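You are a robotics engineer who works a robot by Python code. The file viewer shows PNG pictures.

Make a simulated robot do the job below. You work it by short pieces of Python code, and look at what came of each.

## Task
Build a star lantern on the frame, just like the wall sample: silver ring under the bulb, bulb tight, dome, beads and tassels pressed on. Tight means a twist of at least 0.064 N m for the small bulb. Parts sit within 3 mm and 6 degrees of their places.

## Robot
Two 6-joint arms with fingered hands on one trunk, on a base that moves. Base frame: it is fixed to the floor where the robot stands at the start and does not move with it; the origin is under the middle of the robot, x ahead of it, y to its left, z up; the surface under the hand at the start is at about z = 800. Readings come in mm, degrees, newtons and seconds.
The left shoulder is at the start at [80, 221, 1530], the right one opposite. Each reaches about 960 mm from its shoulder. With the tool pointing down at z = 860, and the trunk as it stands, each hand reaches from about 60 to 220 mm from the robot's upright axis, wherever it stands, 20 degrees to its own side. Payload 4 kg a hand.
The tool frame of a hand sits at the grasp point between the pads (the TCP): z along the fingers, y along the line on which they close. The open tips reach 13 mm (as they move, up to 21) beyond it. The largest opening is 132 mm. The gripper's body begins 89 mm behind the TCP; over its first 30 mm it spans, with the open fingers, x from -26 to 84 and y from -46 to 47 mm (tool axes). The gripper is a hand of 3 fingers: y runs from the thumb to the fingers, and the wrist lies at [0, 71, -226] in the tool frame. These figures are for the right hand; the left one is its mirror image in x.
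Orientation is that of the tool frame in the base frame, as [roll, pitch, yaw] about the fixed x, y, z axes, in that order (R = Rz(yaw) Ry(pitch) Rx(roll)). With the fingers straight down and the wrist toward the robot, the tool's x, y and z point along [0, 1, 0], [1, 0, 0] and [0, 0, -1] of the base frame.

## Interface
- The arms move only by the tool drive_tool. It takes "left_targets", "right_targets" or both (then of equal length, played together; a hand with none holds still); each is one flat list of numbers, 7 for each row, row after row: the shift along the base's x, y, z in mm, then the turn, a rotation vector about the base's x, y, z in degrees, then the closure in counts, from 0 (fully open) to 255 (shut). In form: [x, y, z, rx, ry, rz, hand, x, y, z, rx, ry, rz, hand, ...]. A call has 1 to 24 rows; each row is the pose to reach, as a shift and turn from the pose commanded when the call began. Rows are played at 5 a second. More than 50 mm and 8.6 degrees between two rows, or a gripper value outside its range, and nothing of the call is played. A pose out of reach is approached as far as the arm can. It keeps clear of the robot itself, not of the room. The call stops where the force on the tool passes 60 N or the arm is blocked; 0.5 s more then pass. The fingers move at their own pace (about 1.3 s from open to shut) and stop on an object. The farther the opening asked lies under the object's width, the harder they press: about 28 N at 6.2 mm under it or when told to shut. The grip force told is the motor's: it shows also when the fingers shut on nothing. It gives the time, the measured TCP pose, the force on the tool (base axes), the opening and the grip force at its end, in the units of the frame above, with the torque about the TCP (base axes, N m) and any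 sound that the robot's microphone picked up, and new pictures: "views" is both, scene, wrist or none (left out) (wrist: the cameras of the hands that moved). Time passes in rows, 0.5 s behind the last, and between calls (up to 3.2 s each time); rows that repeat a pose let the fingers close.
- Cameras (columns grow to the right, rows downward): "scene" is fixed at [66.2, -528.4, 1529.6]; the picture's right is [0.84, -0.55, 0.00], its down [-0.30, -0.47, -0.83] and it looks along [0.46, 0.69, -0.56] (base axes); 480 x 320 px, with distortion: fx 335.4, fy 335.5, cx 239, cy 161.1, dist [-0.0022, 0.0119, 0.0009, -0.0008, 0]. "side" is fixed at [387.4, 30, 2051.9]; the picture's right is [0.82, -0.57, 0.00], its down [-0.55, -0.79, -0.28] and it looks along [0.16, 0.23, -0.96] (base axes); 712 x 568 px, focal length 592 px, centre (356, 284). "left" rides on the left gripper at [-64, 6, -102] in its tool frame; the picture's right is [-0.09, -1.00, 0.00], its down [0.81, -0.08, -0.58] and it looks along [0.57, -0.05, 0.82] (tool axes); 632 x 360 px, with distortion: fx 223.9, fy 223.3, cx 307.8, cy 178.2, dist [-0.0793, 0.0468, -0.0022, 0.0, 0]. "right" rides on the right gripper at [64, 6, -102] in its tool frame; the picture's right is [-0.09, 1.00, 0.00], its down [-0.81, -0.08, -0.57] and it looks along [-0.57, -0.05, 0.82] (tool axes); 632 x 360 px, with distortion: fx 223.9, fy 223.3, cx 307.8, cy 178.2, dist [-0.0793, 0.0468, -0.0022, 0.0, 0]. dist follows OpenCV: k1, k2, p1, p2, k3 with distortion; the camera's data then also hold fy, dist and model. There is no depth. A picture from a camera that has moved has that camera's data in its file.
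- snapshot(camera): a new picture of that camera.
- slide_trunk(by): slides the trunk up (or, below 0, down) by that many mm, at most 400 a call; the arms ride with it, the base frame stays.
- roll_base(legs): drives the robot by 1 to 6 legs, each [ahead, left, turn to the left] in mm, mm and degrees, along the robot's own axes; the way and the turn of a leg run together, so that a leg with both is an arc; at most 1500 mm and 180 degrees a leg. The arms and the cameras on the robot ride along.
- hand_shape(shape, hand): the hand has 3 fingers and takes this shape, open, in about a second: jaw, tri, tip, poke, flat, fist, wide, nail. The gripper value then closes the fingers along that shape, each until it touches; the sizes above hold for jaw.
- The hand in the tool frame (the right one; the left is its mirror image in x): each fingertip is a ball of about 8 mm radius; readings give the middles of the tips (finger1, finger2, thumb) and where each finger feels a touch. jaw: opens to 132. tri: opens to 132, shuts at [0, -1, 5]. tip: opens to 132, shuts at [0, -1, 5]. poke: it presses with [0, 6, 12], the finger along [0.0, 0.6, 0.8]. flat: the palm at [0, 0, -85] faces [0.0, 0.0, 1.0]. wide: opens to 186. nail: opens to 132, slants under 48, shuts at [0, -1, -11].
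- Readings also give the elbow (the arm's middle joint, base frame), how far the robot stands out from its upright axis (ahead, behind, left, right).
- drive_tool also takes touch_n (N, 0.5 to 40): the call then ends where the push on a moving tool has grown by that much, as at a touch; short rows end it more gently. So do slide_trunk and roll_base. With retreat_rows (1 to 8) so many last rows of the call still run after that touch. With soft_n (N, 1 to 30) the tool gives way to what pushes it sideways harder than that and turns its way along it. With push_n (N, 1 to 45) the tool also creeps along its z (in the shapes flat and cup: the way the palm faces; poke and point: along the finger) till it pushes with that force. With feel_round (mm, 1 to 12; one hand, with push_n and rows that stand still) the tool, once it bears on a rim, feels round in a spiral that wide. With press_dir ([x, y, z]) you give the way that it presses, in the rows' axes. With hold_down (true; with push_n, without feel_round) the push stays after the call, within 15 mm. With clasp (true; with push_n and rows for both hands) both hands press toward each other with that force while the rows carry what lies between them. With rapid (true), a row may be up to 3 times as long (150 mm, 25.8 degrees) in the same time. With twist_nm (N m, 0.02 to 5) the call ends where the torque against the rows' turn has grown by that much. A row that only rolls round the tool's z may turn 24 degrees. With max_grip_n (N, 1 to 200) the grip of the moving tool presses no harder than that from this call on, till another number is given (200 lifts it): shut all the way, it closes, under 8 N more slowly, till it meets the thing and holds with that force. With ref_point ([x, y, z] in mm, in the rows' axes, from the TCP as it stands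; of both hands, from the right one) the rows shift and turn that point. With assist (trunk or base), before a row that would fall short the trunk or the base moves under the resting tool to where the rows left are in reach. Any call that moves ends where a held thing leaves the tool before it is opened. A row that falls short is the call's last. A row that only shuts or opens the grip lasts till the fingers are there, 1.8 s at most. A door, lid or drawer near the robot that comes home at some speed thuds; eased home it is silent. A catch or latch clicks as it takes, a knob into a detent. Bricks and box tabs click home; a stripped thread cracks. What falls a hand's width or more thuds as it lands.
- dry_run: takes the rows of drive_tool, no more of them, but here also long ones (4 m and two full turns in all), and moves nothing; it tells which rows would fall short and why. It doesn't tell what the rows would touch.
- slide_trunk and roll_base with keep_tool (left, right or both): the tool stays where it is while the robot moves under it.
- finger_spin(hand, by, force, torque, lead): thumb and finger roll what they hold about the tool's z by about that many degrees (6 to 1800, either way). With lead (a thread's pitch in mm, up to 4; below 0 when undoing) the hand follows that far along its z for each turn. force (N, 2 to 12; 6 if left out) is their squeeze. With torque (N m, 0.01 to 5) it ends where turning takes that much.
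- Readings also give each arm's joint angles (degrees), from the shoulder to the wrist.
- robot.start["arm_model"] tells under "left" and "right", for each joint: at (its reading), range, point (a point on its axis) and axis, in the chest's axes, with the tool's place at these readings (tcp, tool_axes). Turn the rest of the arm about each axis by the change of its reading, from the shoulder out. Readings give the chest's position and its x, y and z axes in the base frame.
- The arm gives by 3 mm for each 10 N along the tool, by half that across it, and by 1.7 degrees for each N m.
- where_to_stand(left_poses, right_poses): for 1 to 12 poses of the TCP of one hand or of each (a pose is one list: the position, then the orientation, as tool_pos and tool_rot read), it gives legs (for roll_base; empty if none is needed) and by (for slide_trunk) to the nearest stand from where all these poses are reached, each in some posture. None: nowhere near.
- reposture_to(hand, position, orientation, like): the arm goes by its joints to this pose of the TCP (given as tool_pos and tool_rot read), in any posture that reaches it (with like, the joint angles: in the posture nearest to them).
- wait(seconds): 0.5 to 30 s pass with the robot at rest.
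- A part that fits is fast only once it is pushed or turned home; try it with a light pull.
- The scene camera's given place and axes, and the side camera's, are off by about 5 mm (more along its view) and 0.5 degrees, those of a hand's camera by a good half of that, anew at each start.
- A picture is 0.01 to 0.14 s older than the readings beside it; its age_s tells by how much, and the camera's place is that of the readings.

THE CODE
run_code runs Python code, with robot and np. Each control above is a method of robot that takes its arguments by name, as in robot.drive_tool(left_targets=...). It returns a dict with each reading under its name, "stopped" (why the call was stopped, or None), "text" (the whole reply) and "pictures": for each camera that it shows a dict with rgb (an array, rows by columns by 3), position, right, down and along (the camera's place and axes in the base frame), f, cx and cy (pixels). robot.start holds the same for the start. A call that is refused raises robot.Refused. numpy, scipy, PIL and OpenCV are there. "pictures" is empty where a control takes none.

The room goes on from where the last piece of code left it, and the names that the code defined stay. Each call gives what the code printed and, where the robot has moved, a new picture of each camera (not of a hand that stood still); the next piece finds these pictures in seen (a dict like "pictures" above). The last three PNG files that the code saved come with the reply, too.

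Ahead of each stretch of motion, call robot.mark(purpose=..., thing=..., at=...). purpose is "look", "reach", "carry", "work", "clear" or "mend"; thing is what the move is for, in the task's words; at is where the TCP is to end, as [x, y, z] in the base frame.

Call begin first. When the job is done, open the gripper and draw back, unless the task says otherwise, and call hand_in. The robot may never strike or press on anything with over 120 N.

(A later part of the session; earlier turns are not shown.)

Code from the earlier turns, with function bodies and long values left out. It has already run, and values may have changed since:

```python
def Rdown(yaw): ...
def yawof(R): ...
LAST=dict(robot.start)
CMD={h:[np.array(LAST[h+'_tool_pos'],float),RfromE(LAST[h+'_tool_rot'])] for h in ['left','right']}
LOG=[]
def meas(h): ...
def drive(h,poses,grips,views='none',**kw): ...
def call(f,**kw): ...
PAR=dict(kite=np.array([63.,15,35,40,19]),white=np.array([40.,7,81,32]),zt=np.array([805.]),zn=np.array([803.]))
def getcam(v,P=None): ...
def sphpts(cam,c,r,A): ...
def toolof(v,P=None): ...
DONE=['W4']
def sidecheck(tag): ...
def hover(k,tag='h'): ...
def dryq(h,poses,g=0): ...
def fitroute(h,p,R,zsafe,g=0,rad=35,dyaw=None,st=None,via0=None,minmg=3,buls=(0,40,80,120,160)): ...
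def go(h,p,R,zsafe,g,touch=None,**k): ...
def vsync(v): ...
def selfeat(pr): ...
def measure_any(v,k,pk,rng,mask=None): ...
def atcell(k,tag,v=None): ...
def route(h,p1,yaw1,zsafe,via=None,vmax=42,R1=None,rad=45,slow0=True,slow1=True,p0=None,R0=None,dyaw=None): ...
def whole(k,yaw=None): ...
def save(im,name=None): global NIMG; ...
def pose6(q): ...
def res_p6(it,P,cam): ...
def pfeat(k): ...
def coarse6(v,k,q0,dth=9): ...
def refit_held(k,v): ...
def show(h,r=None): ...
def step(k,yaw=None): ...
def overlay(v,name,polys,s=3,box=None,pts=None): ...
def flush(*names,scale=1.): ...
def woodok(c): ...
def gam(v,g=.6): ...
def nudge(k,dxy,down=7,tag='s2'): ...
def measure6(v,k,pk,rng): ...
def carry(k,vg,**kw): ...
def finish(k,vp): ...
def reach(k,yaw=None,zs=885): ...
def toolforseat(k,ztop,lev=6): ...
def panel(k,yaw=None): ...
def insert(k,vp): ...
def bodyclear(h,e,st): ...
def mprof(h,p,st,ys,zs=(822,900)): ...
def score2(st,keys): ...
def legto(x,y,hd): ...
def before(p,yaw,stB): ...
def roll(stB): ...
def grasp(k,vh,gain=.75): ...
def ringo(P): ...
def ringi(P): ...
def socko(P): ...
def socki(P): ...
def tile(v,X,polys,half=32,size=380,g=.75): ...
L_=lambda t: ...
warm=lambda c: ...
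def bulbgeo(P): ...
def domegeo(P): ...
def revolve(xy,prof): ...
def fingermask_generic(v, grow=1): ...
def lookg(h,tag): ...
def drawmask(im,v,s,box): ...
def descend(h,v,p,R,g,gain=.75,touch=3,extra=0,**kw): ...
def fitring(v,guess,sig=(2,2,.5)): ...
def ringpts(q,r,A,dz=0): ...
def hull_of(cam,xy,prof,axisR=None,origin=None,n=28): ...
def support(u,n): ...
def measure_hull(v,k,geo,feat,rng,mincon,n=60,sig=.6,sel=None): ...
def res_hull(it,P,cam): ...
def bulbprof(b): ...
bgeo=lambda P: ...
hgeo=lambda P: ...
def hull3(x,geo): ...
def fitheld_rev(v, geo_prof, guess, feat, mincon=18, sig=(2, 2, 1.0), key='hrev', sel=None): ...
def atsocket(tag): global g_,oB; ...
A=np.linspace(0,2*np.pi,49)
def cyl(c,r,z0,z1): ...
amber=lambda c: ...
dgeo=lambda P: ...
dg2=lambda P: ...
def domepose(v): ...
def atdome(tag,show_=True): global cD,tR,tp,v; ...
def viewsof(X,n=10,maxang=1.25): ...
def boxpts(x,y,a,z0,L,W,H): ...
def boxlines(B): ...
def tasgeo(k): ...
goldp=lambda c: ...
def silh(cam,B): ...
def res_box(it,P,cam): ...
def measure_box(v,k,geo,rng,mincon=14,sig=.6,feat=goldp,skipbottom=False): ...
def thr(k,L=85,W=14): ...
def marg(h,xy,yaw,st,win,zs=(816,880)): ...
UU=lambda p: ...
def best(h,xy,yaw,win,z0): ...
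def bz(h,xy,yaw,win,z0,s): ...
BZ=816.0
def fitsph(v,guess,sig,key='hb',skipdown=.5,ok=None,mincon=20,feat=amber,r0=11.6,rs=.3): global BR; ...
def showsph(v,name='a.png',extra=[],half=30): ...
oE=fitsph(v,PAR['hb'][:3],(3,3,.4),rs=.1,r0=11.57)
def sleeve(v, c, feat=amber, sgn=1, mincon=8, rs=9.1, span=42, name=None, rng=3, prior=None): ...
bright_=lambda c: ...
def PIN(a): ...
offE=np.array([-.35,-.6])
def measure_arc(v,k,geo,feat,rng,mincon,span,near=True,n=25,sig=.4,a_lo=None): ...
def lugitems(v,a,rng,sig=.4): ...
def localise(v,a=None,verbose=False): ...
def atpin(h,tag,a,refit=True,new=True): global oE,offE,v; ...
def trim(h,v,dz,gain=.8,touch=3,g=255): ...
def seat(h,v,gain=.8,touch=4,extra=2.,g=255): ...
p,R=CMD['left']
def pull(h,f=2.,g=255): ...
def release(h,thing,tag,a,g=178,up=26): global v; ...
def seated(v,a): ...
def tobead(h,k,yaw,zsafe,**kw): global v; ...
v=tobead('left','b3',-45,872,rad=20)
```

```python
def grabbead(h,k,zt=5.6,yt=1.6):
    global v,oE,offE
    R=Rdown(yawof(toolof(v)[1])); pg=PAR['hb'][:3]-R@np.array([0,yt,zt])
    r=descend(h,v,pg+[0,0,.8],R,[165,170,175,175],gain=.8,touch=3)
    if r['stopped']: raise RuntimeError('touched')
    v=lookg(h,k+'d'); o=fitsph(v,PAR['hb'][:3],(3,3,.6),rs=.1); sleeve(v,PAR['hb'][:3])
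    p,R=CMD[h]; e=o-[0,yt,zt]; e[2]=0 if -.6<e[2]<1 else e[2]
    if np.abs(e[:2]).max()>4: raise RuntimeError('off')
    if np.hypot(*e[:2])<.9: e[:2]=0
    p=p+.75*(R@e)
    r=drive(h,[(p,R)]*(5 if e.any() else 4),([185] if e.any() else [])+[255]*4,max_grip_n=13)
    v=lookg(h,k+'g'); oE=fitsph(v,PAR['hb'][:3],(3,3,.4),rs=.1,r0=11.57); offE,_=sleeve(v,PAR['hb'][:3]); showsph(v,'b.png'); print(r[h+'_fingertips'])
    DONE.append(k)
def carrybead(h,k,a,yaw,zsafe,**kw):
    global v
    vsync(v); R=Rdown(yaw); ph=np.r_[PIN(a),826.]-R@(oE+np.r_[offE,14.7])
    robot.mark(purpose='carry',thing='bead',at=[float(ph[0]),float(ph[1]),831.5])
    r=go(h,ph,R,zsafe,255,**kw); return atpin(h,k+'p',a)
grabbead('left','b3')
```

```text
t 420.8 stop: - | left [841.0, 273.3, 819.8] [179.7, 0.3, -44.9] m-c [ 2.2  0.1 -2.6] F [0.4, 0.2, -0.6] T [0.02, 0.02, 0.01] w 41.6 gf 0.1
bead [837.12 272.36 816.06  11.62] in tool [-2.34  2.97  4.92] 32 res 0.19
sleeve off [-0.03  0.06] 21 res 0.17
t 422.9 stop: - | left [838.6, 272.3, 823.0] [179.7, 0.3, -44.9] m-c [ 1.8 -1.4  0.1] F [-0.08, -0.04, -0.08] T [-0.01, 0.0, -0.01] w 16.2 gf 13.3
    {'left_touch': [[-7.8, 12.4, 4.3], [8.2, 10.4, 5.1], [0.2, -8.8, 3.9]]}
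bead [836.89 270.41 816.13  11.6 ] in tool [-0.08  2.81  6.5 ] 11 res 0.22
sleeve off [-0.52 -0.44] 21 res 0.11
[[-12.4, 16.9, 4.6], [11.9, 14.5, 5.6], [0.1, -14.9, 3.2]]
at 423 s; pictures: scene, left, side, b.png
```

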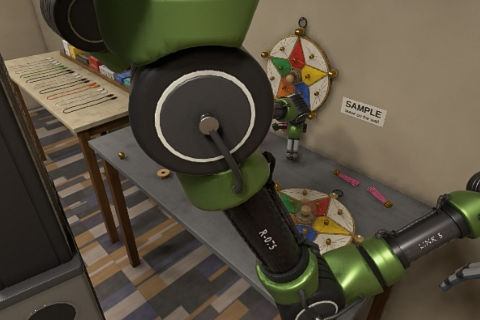

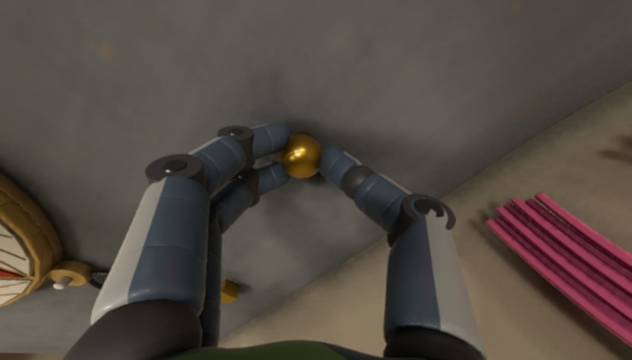

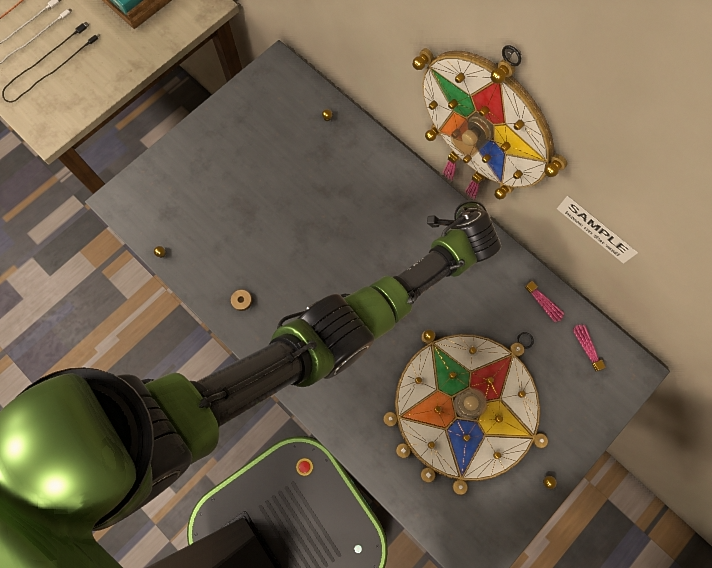

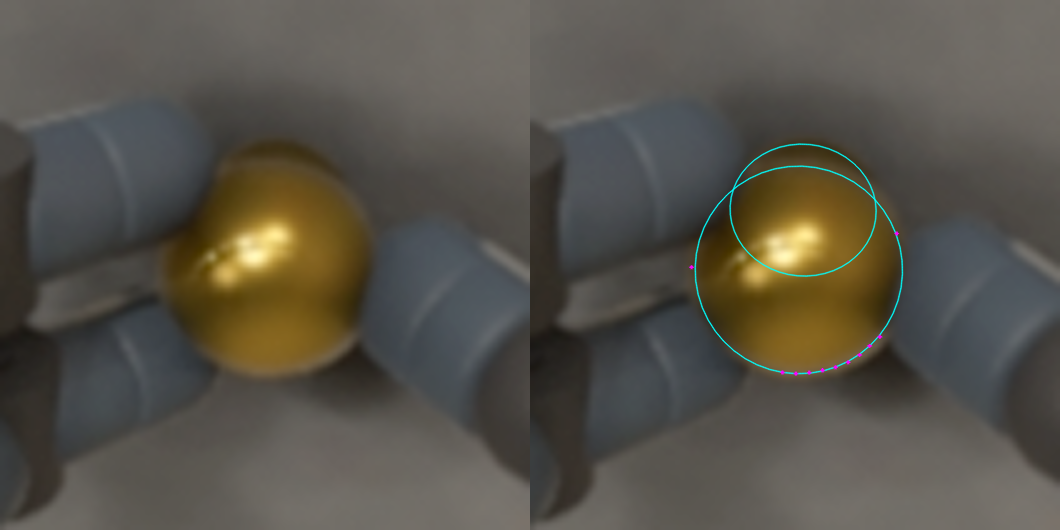

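```python
v=carrybead('left','b3',0,-50,866,rad=20)
```

```text
route rows 10 margin 39.2 rapid False bulge 0
t 425.4 stop: - | left [801.5, 16.1, 845.3] [-179.6, -0.3, -50.2] m-c [-1.  -0.5 -1.9] F [-0.2, 0.1, -0.4] T [0.0, -0.01, 0.04] w 16.2 gf 12.9
    {'left_touch': [[-8.0, 12.5, 5.0], [7.6, 11.3, 5.3], [-0.1, -9.1, 3.7]]}
[ 0.49 -1.05 -0.02  0.01 -0.04 -0.03] [('rib', 8, 0.74), ('lug', 5, 0.26), ('lug', 9, 0.16), ('lugt', 28, 0.88), ('lugb', 18, 0.32)]
bead [799.83  13.28 839.43  11.61] in tool [-0.05  2.8   6.46] 11 res 0.4
sleeve off [-0.32 -0.58] 20 res 0.13
sleeve - lug [-0.21 -1.67 13.33] tool [802.   15.  845.9]
at 425 s; pictures: scene, left, side, a.png
```

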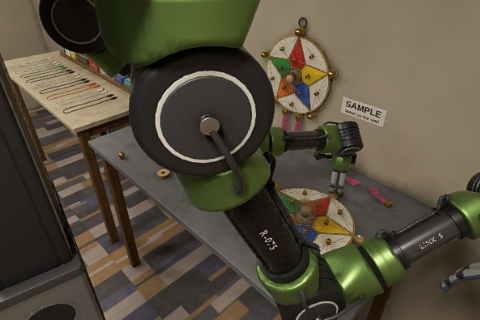

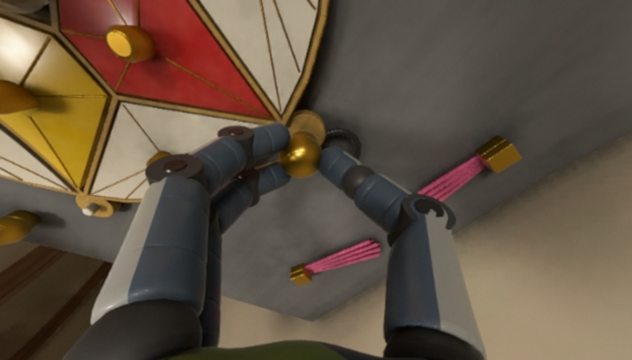

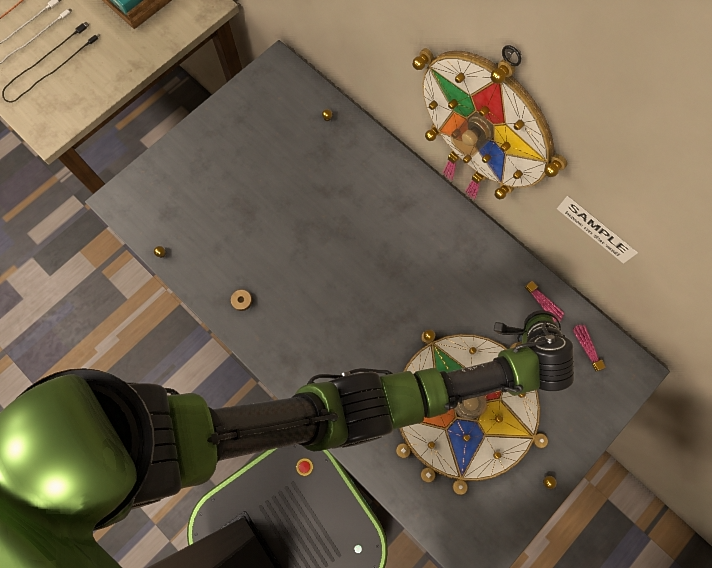

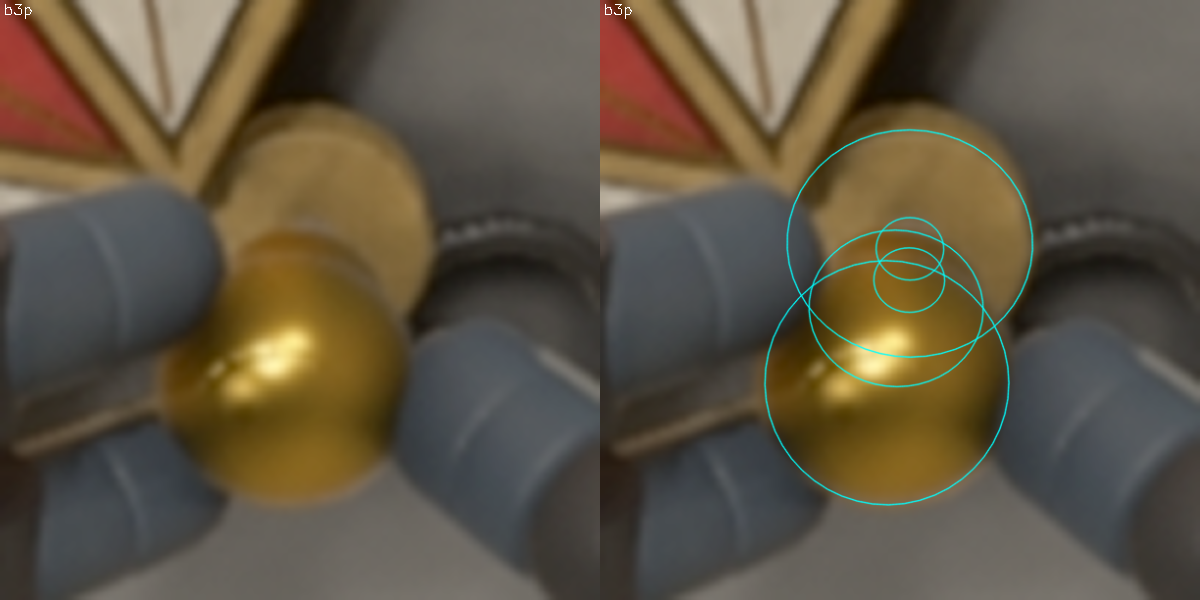

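```python
def finishbead(h,k,a,gain=.65):
    global v
    if np.hypot(*v['err'][:2])>.9:
        r=trim(h,v,-(v['err'][2]-10.5),gain=gain); v=atpin(h,k+'s',a)
        if np.hypot(*v['err'][:2])>1.5: print('still off'); return
    robot.mark(purpose='work',thing='bead',at=[float(CMD[h][0][0]),float(CMD[h][0][1]),831.5])
    r=seat(h,v,gain=.7); v=atpin(h,k+'t',a)
    if v['err'][2]>4.5: print('not on the pin'); return
    p,R=CMD[h]; r=drive(h,[(p,R)]*7,255,push_n=10); v=atpin(h,k+'u',a)
finishbead('left','b3',0)
```

```text
t 426.3 stop: - | left [802.1, 18.8, 843.5] [-179.8, -0.6, -50.1] m-c [0.  2.7 0.4] F [-0.1, -0.2, 0.1] T [0.01, -0.02, 0.01] w 16.2 gf 12.8
    {'left_touch': [[-8.1, 11.5, 5.0], [8.0, 10.9, 5.4], [-0.7, -9.4, 4.5]]}
[-0.83 -1.43 -0.14  0.01  0.01 -0.06] [('rib', 6, 0.21), ('lug', 9, 0.24), ('lugt', 28, 0.77), ('lugb', 19, 0.19)]
bead [799.5   15.71 837.24  11.61] in tool [-0.03  2.86  6.43] 11 res 0.38
sleeve off [-0.39 -0.64] 20 res 0.04
sleeve - lug [-0.54  0.86 11.14] tool [801.7  17.5 843.7]
t 428.3 stop: stopped in row 8 (left hand): the force on the tool changed by as much | left [801.2, 18.7, 838.9] [-179.8, -0.6, -50.1] m-c [0. 0. 0.] F [0.8, -0.1, 1.5] T [-0.03, 0.0, 0.01] w 16.9 gf 13.4
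    {'left_touch': [[-8.7, 11.7, 4.4], [7.9, 10.2, 4.6], [-0.5, -10.3, 3.9]]}
[ 0.1  -1.16 -0.28  0.04 -0.03 -0.04] [('rib', 7, 0.2), ('lug', 9, 0.22), ('lugt', 25, 0.9), ('lugb', 19, 0.28)]
bead [799.91  15.57 833.26  11.61] in tool [0.25 2.24 6.35] 11 res 0.35
sleeve off [-0.41 -0.37] 16 res 0.12
sleeve - lug [-0.35  0.57  7.16] tool [801.4  17.2 839.6]
not on the pin
at 428 s; pictures: scene, left, side, a.png
```

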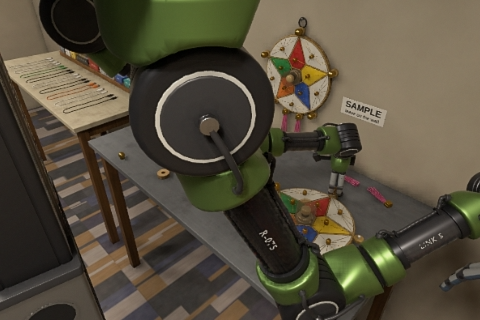

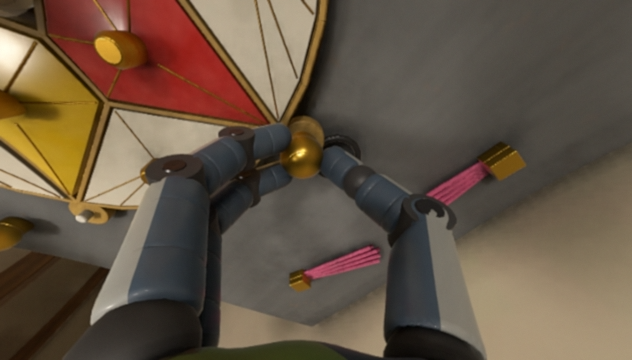

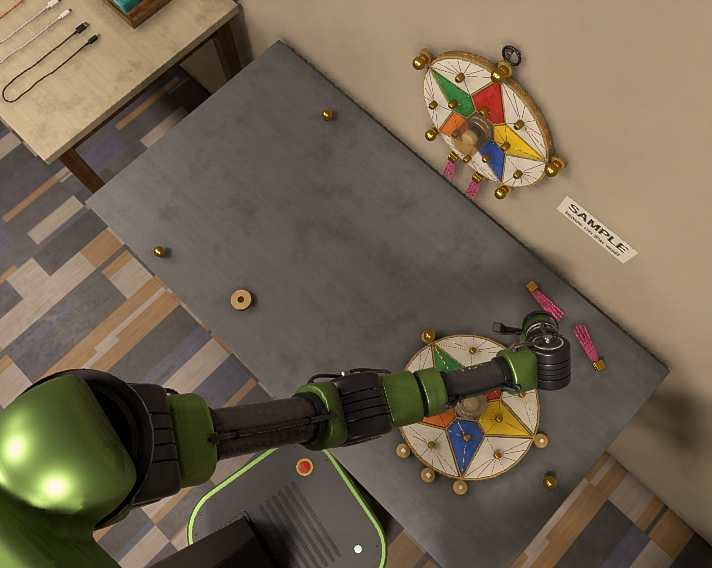

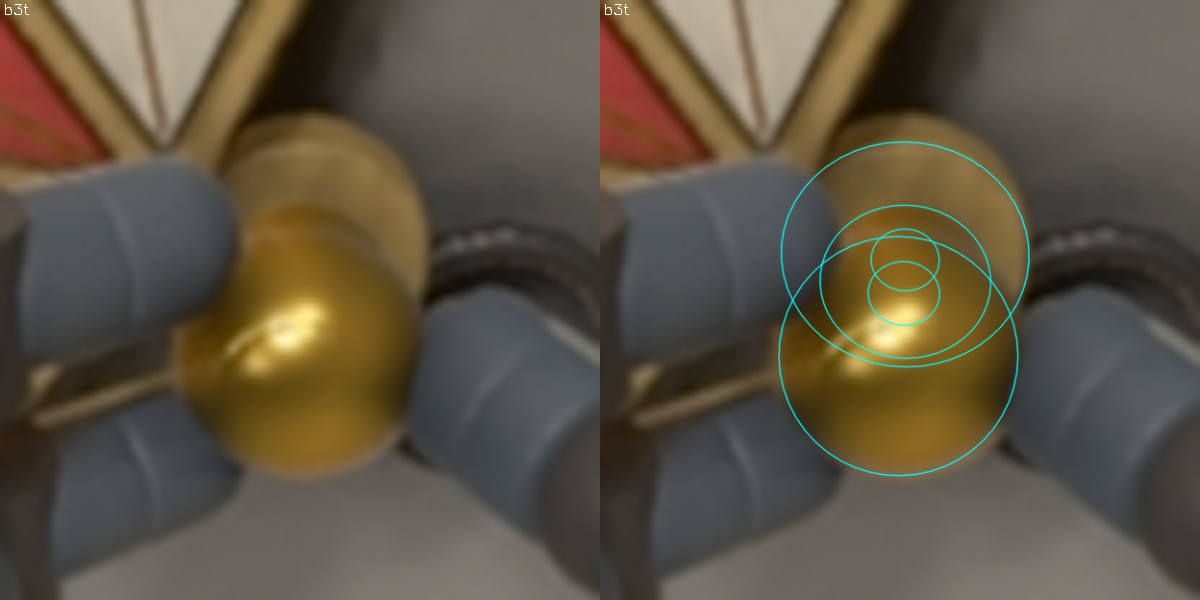

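```python
p,R=CMD['left']; d=np.array([.6,-.8,0])
r=drive('left',[(p+d*s_,R) for s_ in (.6,1,1.1,1.1,1.1,1.1,1.1)],255,push_n=3.5)
v=atpin('left','b3t2',0)
```

```text
t 430.1 stop: - | left [802.0, 15.7, 832.9] [-179.8, -0.6, -50.2] m-c [0. 0. 0.] F [0.8, 0.22, 0.18] T [-0.02, -0.02, -0.03] w 17.3 gf 13.1
    {'left_touch': [[-8.6, 10.8, 3.5], [8.0, 10.0, 4.4], [0.6, -10.2, 3.4]]}
[-0.1  -0.74  0.21  0.06 -0.02 -0.04] [('lug', 9, 0.24), ('lugt', 24, 0.93), ('lugb', 19, 0.28)]
bead [800.66  13.48 827.61  11.6 ] in tool [0.32 2.32 6.33] 11 res 0.57
sleeve off [-0.69 -0.6 ] 16 res 0.12
sleeve - lug [ 0.4  -1.16  1.51] tool [802.2  15.2 834. ]
at 430 s; pictures: scene, left, side, a.png
```

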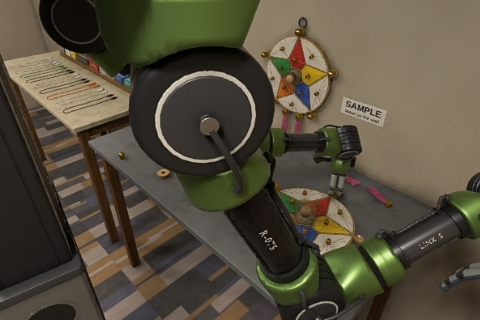

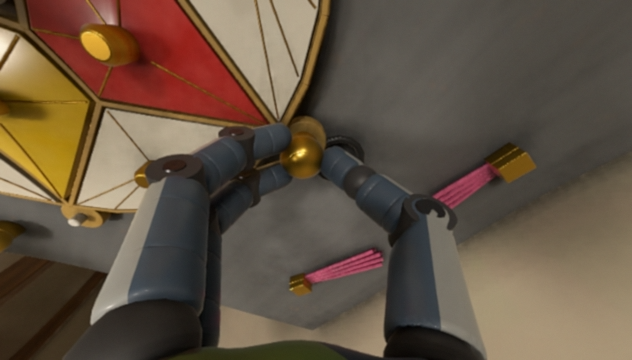

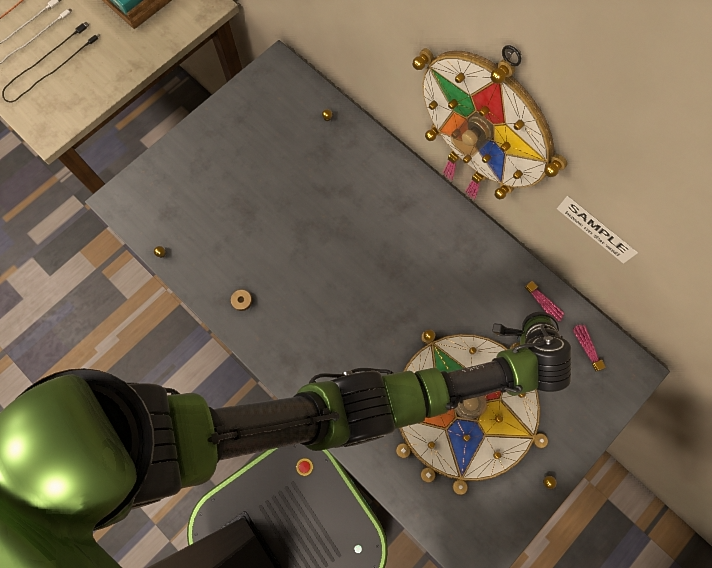

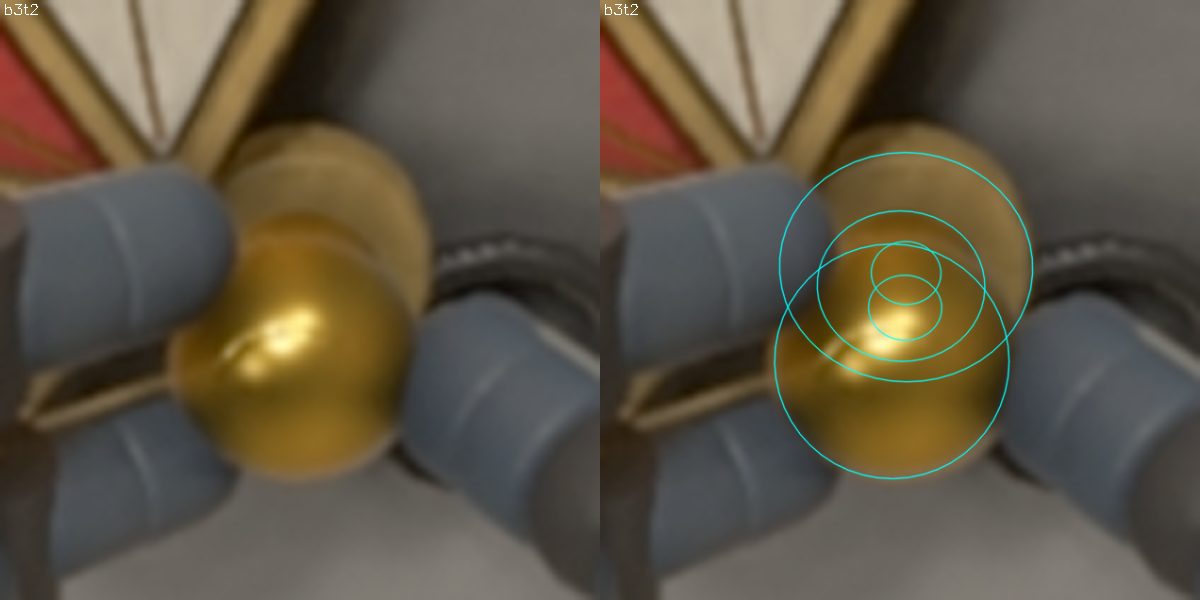

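```python
p,R=CMD['left']; r=drive('left',[(p,R)]*7,255,push_n=10); v=atpin('left','b3u',0)
if r.get('heard'):
    pull('left'); v=atpin('left','b3v',0)
```

```text
t 431.7 stop: - | left [802.7, 15.6, 829.4] [-179.7, -0.6, -50.1] m-c [0. 0. 0.] F [-0.17, 0.65, 7.87] T [0.0, 0.04, -0.02] w 18.4 gf 13.2
    {'left_touch': [[-9.7, 10.3, 3.8], [8.1, 9.6, 5.2], [0.2, -10.5, 2.7]], 'heard': 'snap'}
[-0.15 -0.46  0.65  0.04 -0.01 -0.05] [('lug', 9, 0.29), ('lugt', 25, 1.01), ('lugb', 19, 0.24)]
bead [801.87  13.34 824.33  11.61] in tool [0.95 1.92 6.2 ] 12 res 0.45
sleeve off [-1.07 -0.25] 18 res 0.08
sleeve - lug [ 1.1  -1.23 -1.78] tool [802.7  15.3 830.5]
t 433.4 stop: - | left [802.1, 15.4, 832.4] [-179.8, -0.3, -50.1] m-c [-0.6 -0.2 -4.4] F [1.64, -0.63, -2.74] T [0.0, 0.02, -0.01] w 18.1 gf 13.2
    {'left_touch': [[-7.5, 10.8, 4.1], [8.1, 9.9, 4.4], [-0.2, -10.1, 2.8]]}
pull: force [1.64, -0.63, -2.74] rose 3.0
[-0.03 -0.   -0.36  0.09 -0.02 -0.02] [('lug', 9, 0.21), ('lugt', 23, 0.8), ('lugb', 19, 0.26)]
bead [801.22  13.84 825.77  11.6 ] in tool [0.6  2.   6.26] 12 res 0.51
sleeve off [-0.9  -0.38] 19 res 0.1
sleeve - lug [ 0.66 -0.78 -0.33] tool [802.3  15.6 832. ]
at 433 s; pictures: scene, side, a.png
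```

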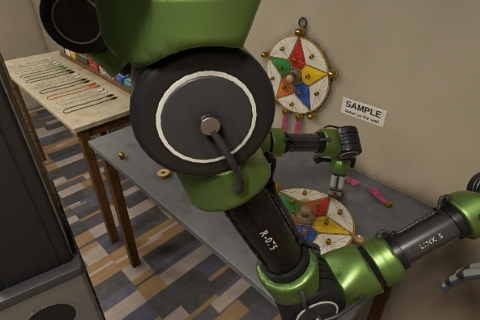

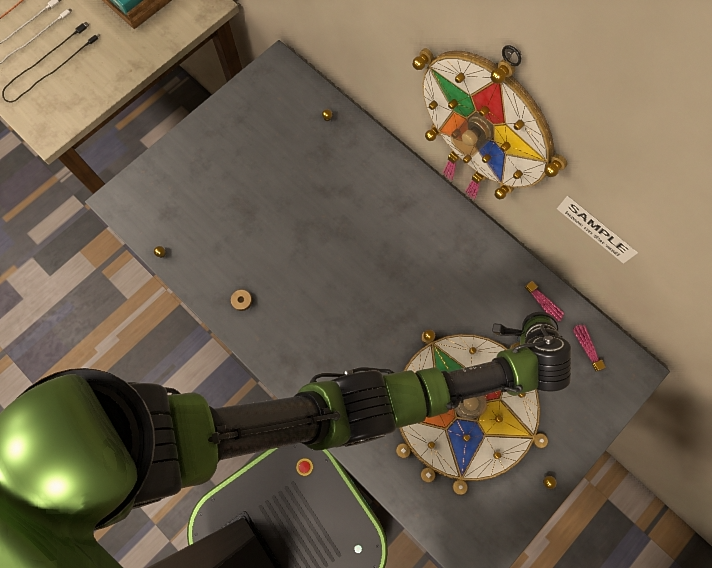

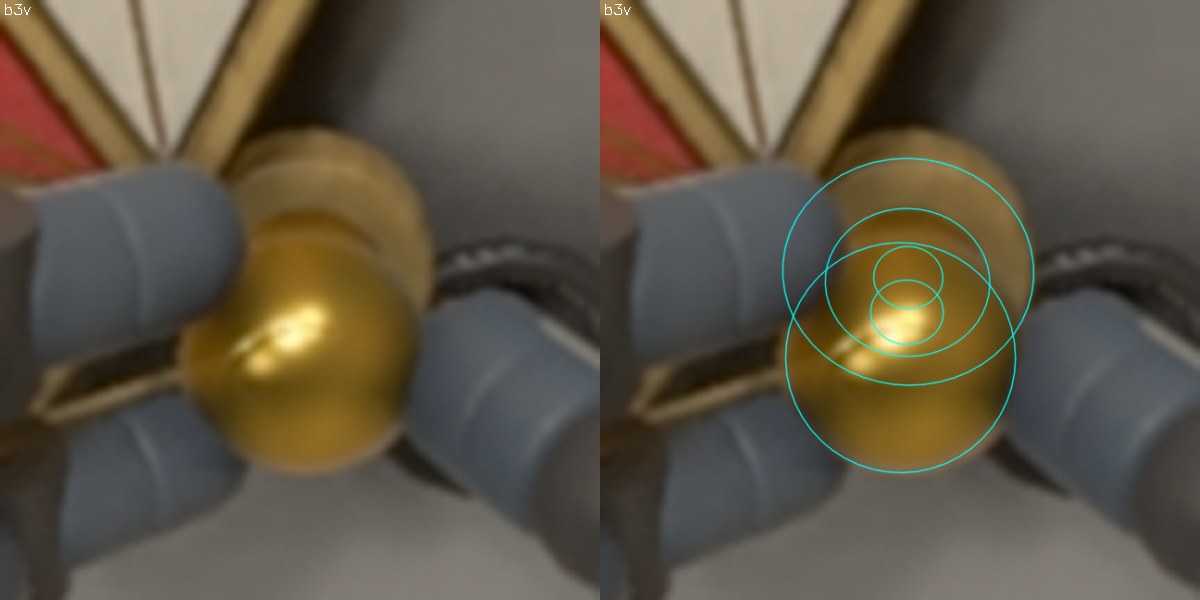

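```python
v=release('left','bead','b3r',0); seated(v,0)
v=tobead('left','b1',15,885,rad=25)
```

```text
t 434.8 stop: - | left [803.4, 15.2, 858.2] [-179.8, -0.3, -50.2] m-c [ 0.7 -0.4 -3.4] F [1.1, 0.0, -0.6] T [0.0, -0.01, -0.04] w 43.8 gf 0.0
bead [800.1   15.5  828.26  11.62] in tool [-2.18  1.59 29.52] 30 res 0.44
bead - place [-0.18 -0.06  2.16]
route rows 22 margin 23.8 rapid False bulge 0
t 439.8 stop: - | left [286.2, 642.3, 848.1] [179.8, 0.2, 14.8] m-c [ 0.4  1.8 -1.9] F [0.6, -0.5, 0.0] T [0.0, 0.0, -0.03] w 49.7 gf 0.0
bead [286.11 638.95 816.01  11.67] in tool [-1.47  3.87 32.6 ] 33 res 0.22
at 440 s; pictures: scene, left, side, b.png, a.png
```

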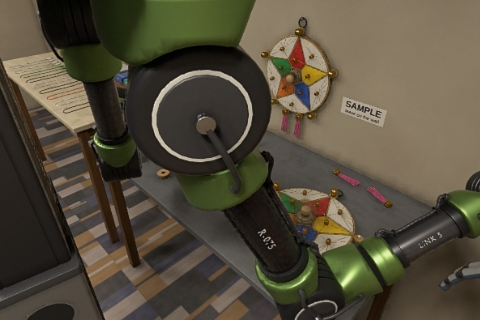

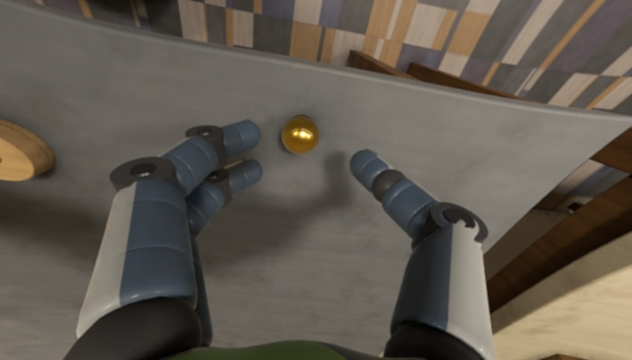

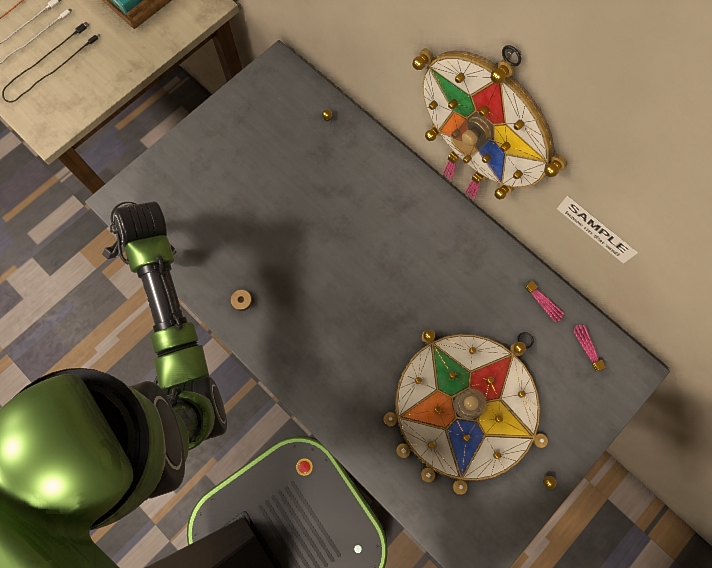

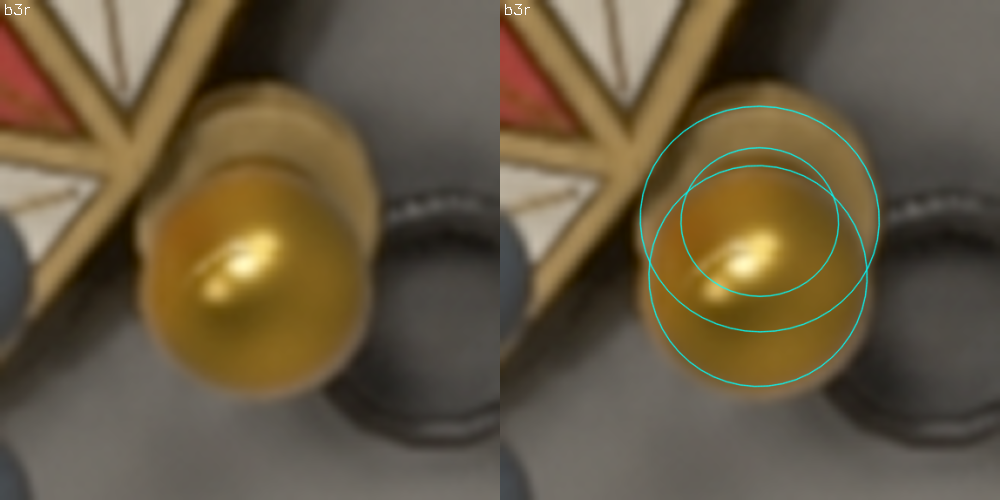

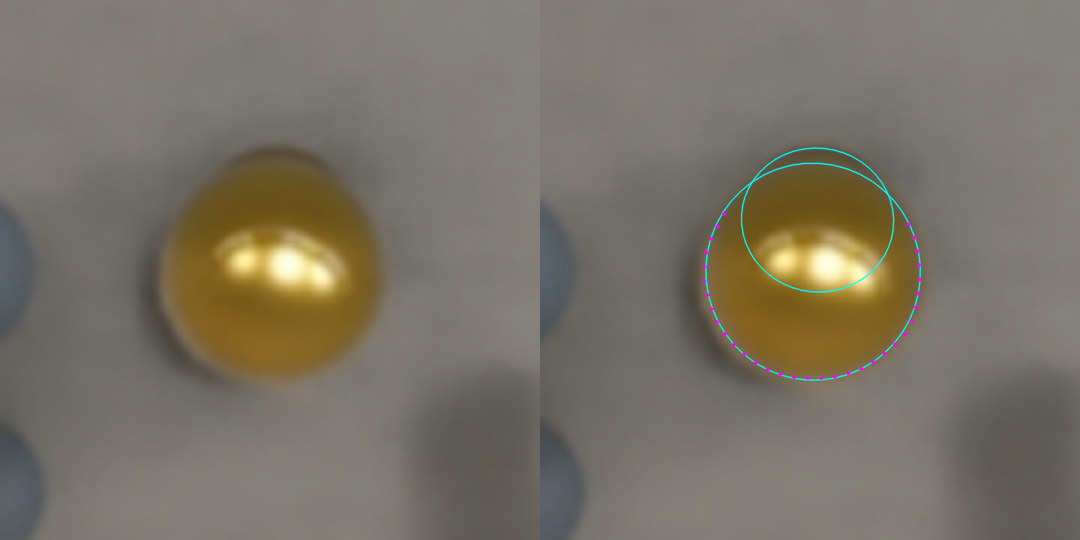

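```python
grabbead('left','b1')
if len(LAST.get('left_touch',[]))==3: v=carrybead('left','b1',144,-50,870,rad=20)
```

```text
t 442.1 stop: - | left [284.4, 641.2, 820.7] [179.9, 0.2, 14.8] m-c [-1.5  0.2 -1.7] F [0.3, -0.2, -0.5] T [0.03, 0.04, -0.02] w 42.5 gf 0.0
bead [285.94 639.34 816.04  11.61] in tool [1.48 1.54 4.98] 32 res 0.16
sleeve off [ 0.2  -0.03] 21 res 0.11
t 444.1 stop: - | left [284.4, 641.1, 820.7] [179.8, 0.2, 14.8] m-c [-2.6 -0.3 -2.2] F [-0.21, 0.07, -0.07] T [0.01, 0.01, 0.0] w 18.0 gf 12.5
    {'left_touch': [[-8.1, 9.5, 4.7], [9.7, 12.3, 4.3], [0.7, -9.8, 3.4]]}
bead [286.81 639.15 816.16  11.63] in tool [2.29 1.89 4.82] 15 res 0.24
sleeve off [-0.21 -0.48] 16 res 0.09
[[-12.0, 14.2, 5.6], [12.0, 16.0, 4.5], [0.4, -16.0, 3.2]]
0 left hand would fall short: row 9, 10, 11, 12, 13, 14, 15, 16, 17, 18, 19 (row 9: the arm would meet the robot's body; short by 34.0 mm and 4.0 degrees; another posture o
route rows 19 margin 20.9 rapid False bulge 40
t 448.8 stop: - | left [495.0, 52.4, 847.5] [-179.9, -0.2, -49.6] m-c [ 0.5 -2.7  2. ] F [-0.2, -0.2, -0.1] T [-0.03, -0.02, -0.04] w 18.1 gf 13.3
    {'left_touch': [[-6.6, 9.3, 3.9], [8.7, 11.7, 4.8], [0.2, -10.2, 2.8]]}
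[ 0.18  0.09 -0.24  0.08  0.02 -0.11] [('rib', 15, 0.47), ('lug', 11, 0.12), ('lugt', 29, 0.67), ('lugb', 25, 0.14)]
bead [495.03  49.3  843.17  11.6 ] in tool [2.6  1.74 4.76] 10 res 0.24
sleeve off [-0.21 -0.49] 13 res 0.07
sleeve - lug [ 0.51 -2.84 17.07] tool [494.7  52.4 847.9]
at 449 s; pictures: scene, left, side, b.png, a.png
```

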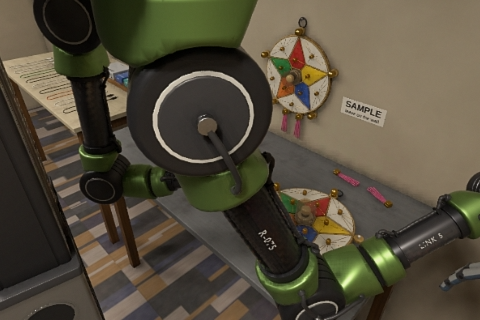

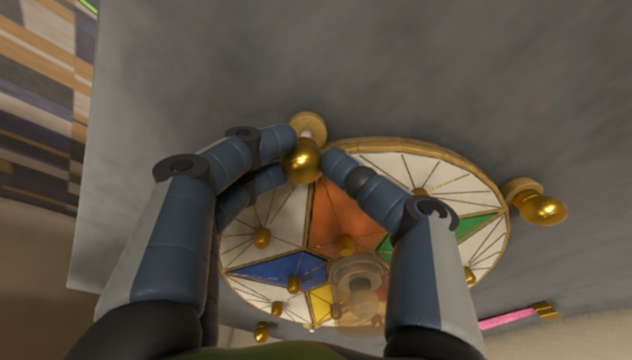

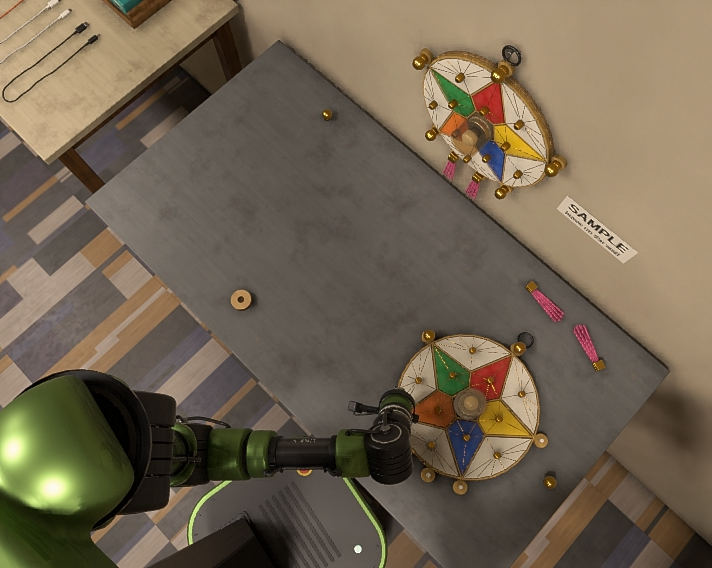

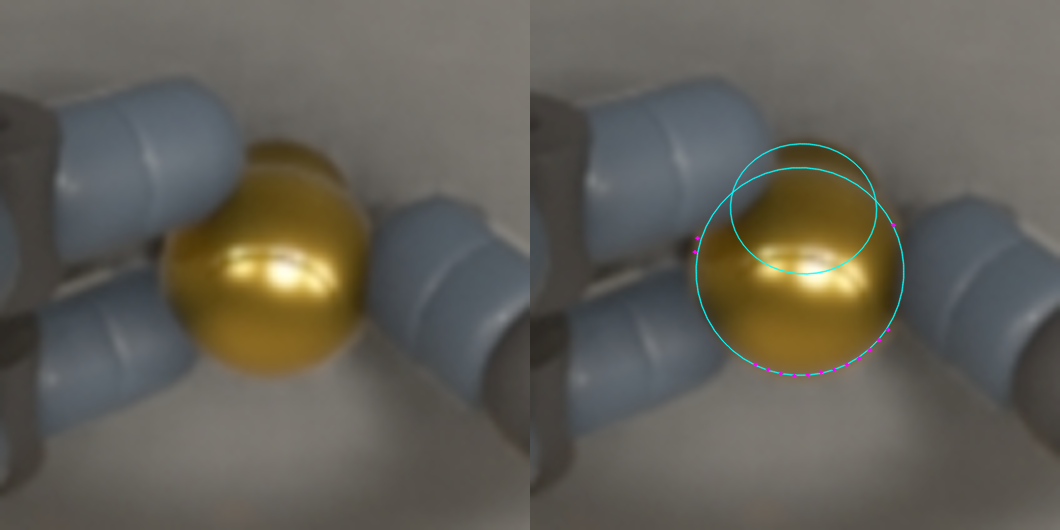

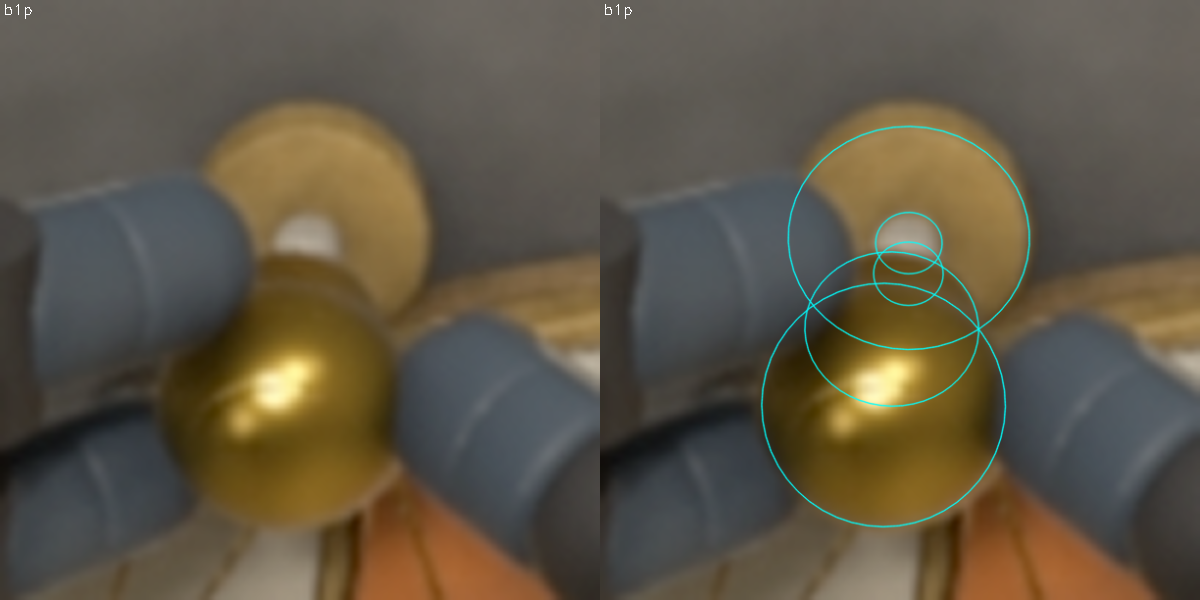

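```python
c0=np.r_[PIN(72),826.1]
polys=cyl(PIN(72),13.8,801.3,811.4)+cyl(PIN(72),9.1,811.4,0)[:1]+[sphpts(getcam(v),c0,11.6,A)[0]]
c1=np.r_[PAR['b5'],816]
save(np.hstack([tile(v,c0-[0,0,8],[],half=45,size=600),tile(v,c0-[0,0,8],polys,half=45,size=600)]),'b.png')
hb=PAR['hb'].copy(); fitsph(v,c0,(.25,.25,3),rs=.1,r0=11.45); PAR['hb']=hb
```

```text
bead [660.98 144.97 827.68  11.53] in tool [  36.85 -186.69   20.7 ] 32 res 0.3
at 449 s; pictures: b.png
```

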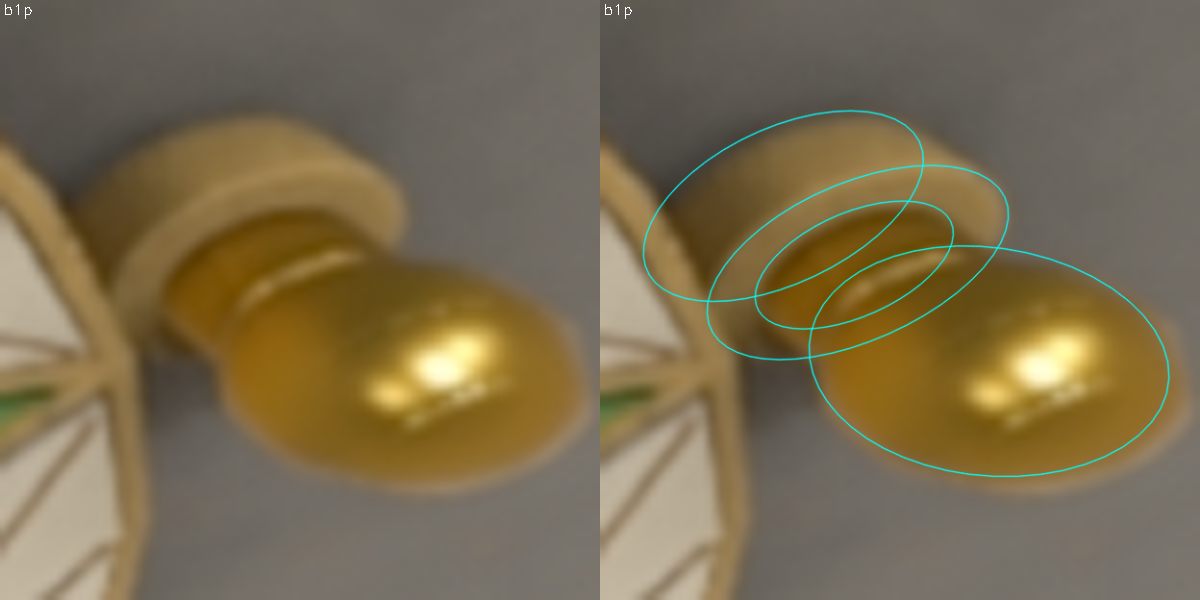

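```python
XB={'left':.55,'right':-.55}
def aim(v): 
    v['err']=v['err']-XB[v['h']]*toolof(v)[1][:,0]*[1,1,0]; print('aim err',np.round(v['err'],2)); return v
def finishbead(h,k,a,gain=.65):
    global v
    aim(v)
    if np.hypot(*v['err'][:2])>.8:
        r=trim(h,v,-(v['err'][2]-10.7),gain=gain); v=aim(atpin(h,k+'s',a))
        if np.hypot(*v['err'][:2])>1.6: print('still off'); return
    robot.mark(purpose='work',thing='bead',at=[float(CMD[h][0][0]),float(CMD[h][0][1]),831.5])
    r=seat(h,v,gain=.8); v=aim(atpin(h,k+'t',a))
    if v['err'][2]>4.5: print('not on the pin'); return
    homebead(h,k,a)
def homebead(h,k,a):
    global v
    p,R=CMD[h]; r=drive(h,[(p,R)]*7,255,push_n=10); v=atpin(h,k+'u',a)
    if any(l.get('heard') for l in LOG[-2:]): pull(h); v=atpin(h,k+'v',a)
    else: print('no snap heard')
finishbead('left','b1',144,.75)
```

```text
aim err [ 0.16 -2.42 17.07]
t 449.8 stop: - | left [494.2, 56.3, 839.1] [-179.9, -0.2, -49.6] m-c [-0.3  2.1 -2.5] F [-0.6, -0.1, -0.2] T [0.02, -0.01, 0.01] w 18.0 gf 12.4
    {'left_touch': [[-7.4, 9.4, 4.6], [8.6, 11.4, 4.9], [0.5, -10.8, 3.0]]}
[ 1.09 -1.57  0.89  0.03 -0.06 -0.05] [('rib', 14, 0.42), ('lug', 6, 0.3), ('lug', 11, 0.17), ('lugt', 24, 0.89), ('lugb', 21, 0.21)]
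bead [495.55  52.46 835.69  11.6 ] in tool [2.62 1.36 4.75] 15 res 0.4
sleeve off [-0.04 -0.56] 14 res 0.07
sleeve - lug [1.19 0.23 9.59] tool [494.9  55.3 840.4]
aim err [0.83 0.65 9.59]
t 452.5 stop: stopped in row 11 (left hand): the force on the tool changed by as muc | left [495.4, 55.6, 831.8] [-179.9, -0.2, -49.6] m-c [0. 0. 0.] F [-1.8, 0.0, 1.7] T [0.02, 0.0, 0.0] w 17.3 gf 13.7
    {'left_touch': [[-6.3, 8.5, 4.9], [8.9, 11.0, 4.4], [1.3, -11.3, 2.4]]}
[ 0.73  0.21  0.28  0.05 -0.01 -0.09] [('rib', 14, 0.44), ('lug', 5, 0.2), ('lugt', 21, 0.83), ('lugb', 18, 0.29)]
bead [496.02  52.   828.14  11.61] in tool [2.68 1.38 4.72] 15 res 0.32
sleeve off [-0.33  0.09] 13 res 0.07
sleeve - lug [ 0.98 -0.43  2.04] tool [495.3  54.9 832.9]
aim err [ 0.62 -0.01  2.04]
t 454.4 stop: - | left [494.9, 54.6, 829.9] [-179.9, -0.2, -49.6] m-c [0. 0. 0.] F [-2.44, 0.04, 8.02] T [0.0, 0.02, -0.03] w 17.6 gf 12.6
    {'left_touch': [[-7.0, 8.9, 3.7], [9.4, 11.3, 3.9], [1.6, -8.9, 3.0]], 'heard': 'snap'}
[-0.06 -0.46  0.48  0.03 -0.01 -0.06] [('rib', 14, 0.36), ('lug', 5, 0.2), ('lugt', 16, 0.88), ('lugb', 18, 0.15)]
bead [495.77  51.56 826.37  11.62] in tool [3.08 1.46 4.58] 14 res 0.41
sleeve off [-0.43  0.26] 13 res 0.05
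sleeve - lug [ 0.53 -0.89  0.27] tool [494.9  54.9 830.9]
t 456.1 stop: - | left [494.2, 55.1, 833.1] [-179.9, -0.1, -49.6] m-c [-0.7  0.5 -3.8] F [-0.4, -0.59, -3.45] T [0.03, -0.01, -0.01] w 17.2 gf 12.8
    {'left_touch': [[-7.5, 9.5, 5.3], [8.8, 12.4, 3.6], [0.9, -9.5, 3.3]]}
pull: force [-0.4, -0.59, -3.45] rose 3.2
[ 0.24 -0.28 -0.38  0.02  0.03 -0.1 ] [('rib', 14, 0.35), ('lug', 5, 0.12), ('lugt', 15, 1.05), ('lugb', 18, 0.15)]
bead [494.96  52.17 828.35  11.6 ] in tool [2.62 1.6  4.64] 13 res 0.23
sleeve off [-0.26  0.05] 14 res 0.07
sleeve - lug [-0.01 -0.29  2.25] tool [494.5  55.2 833. ]
at 456 s; pictures: scene, left, side, a.png
```

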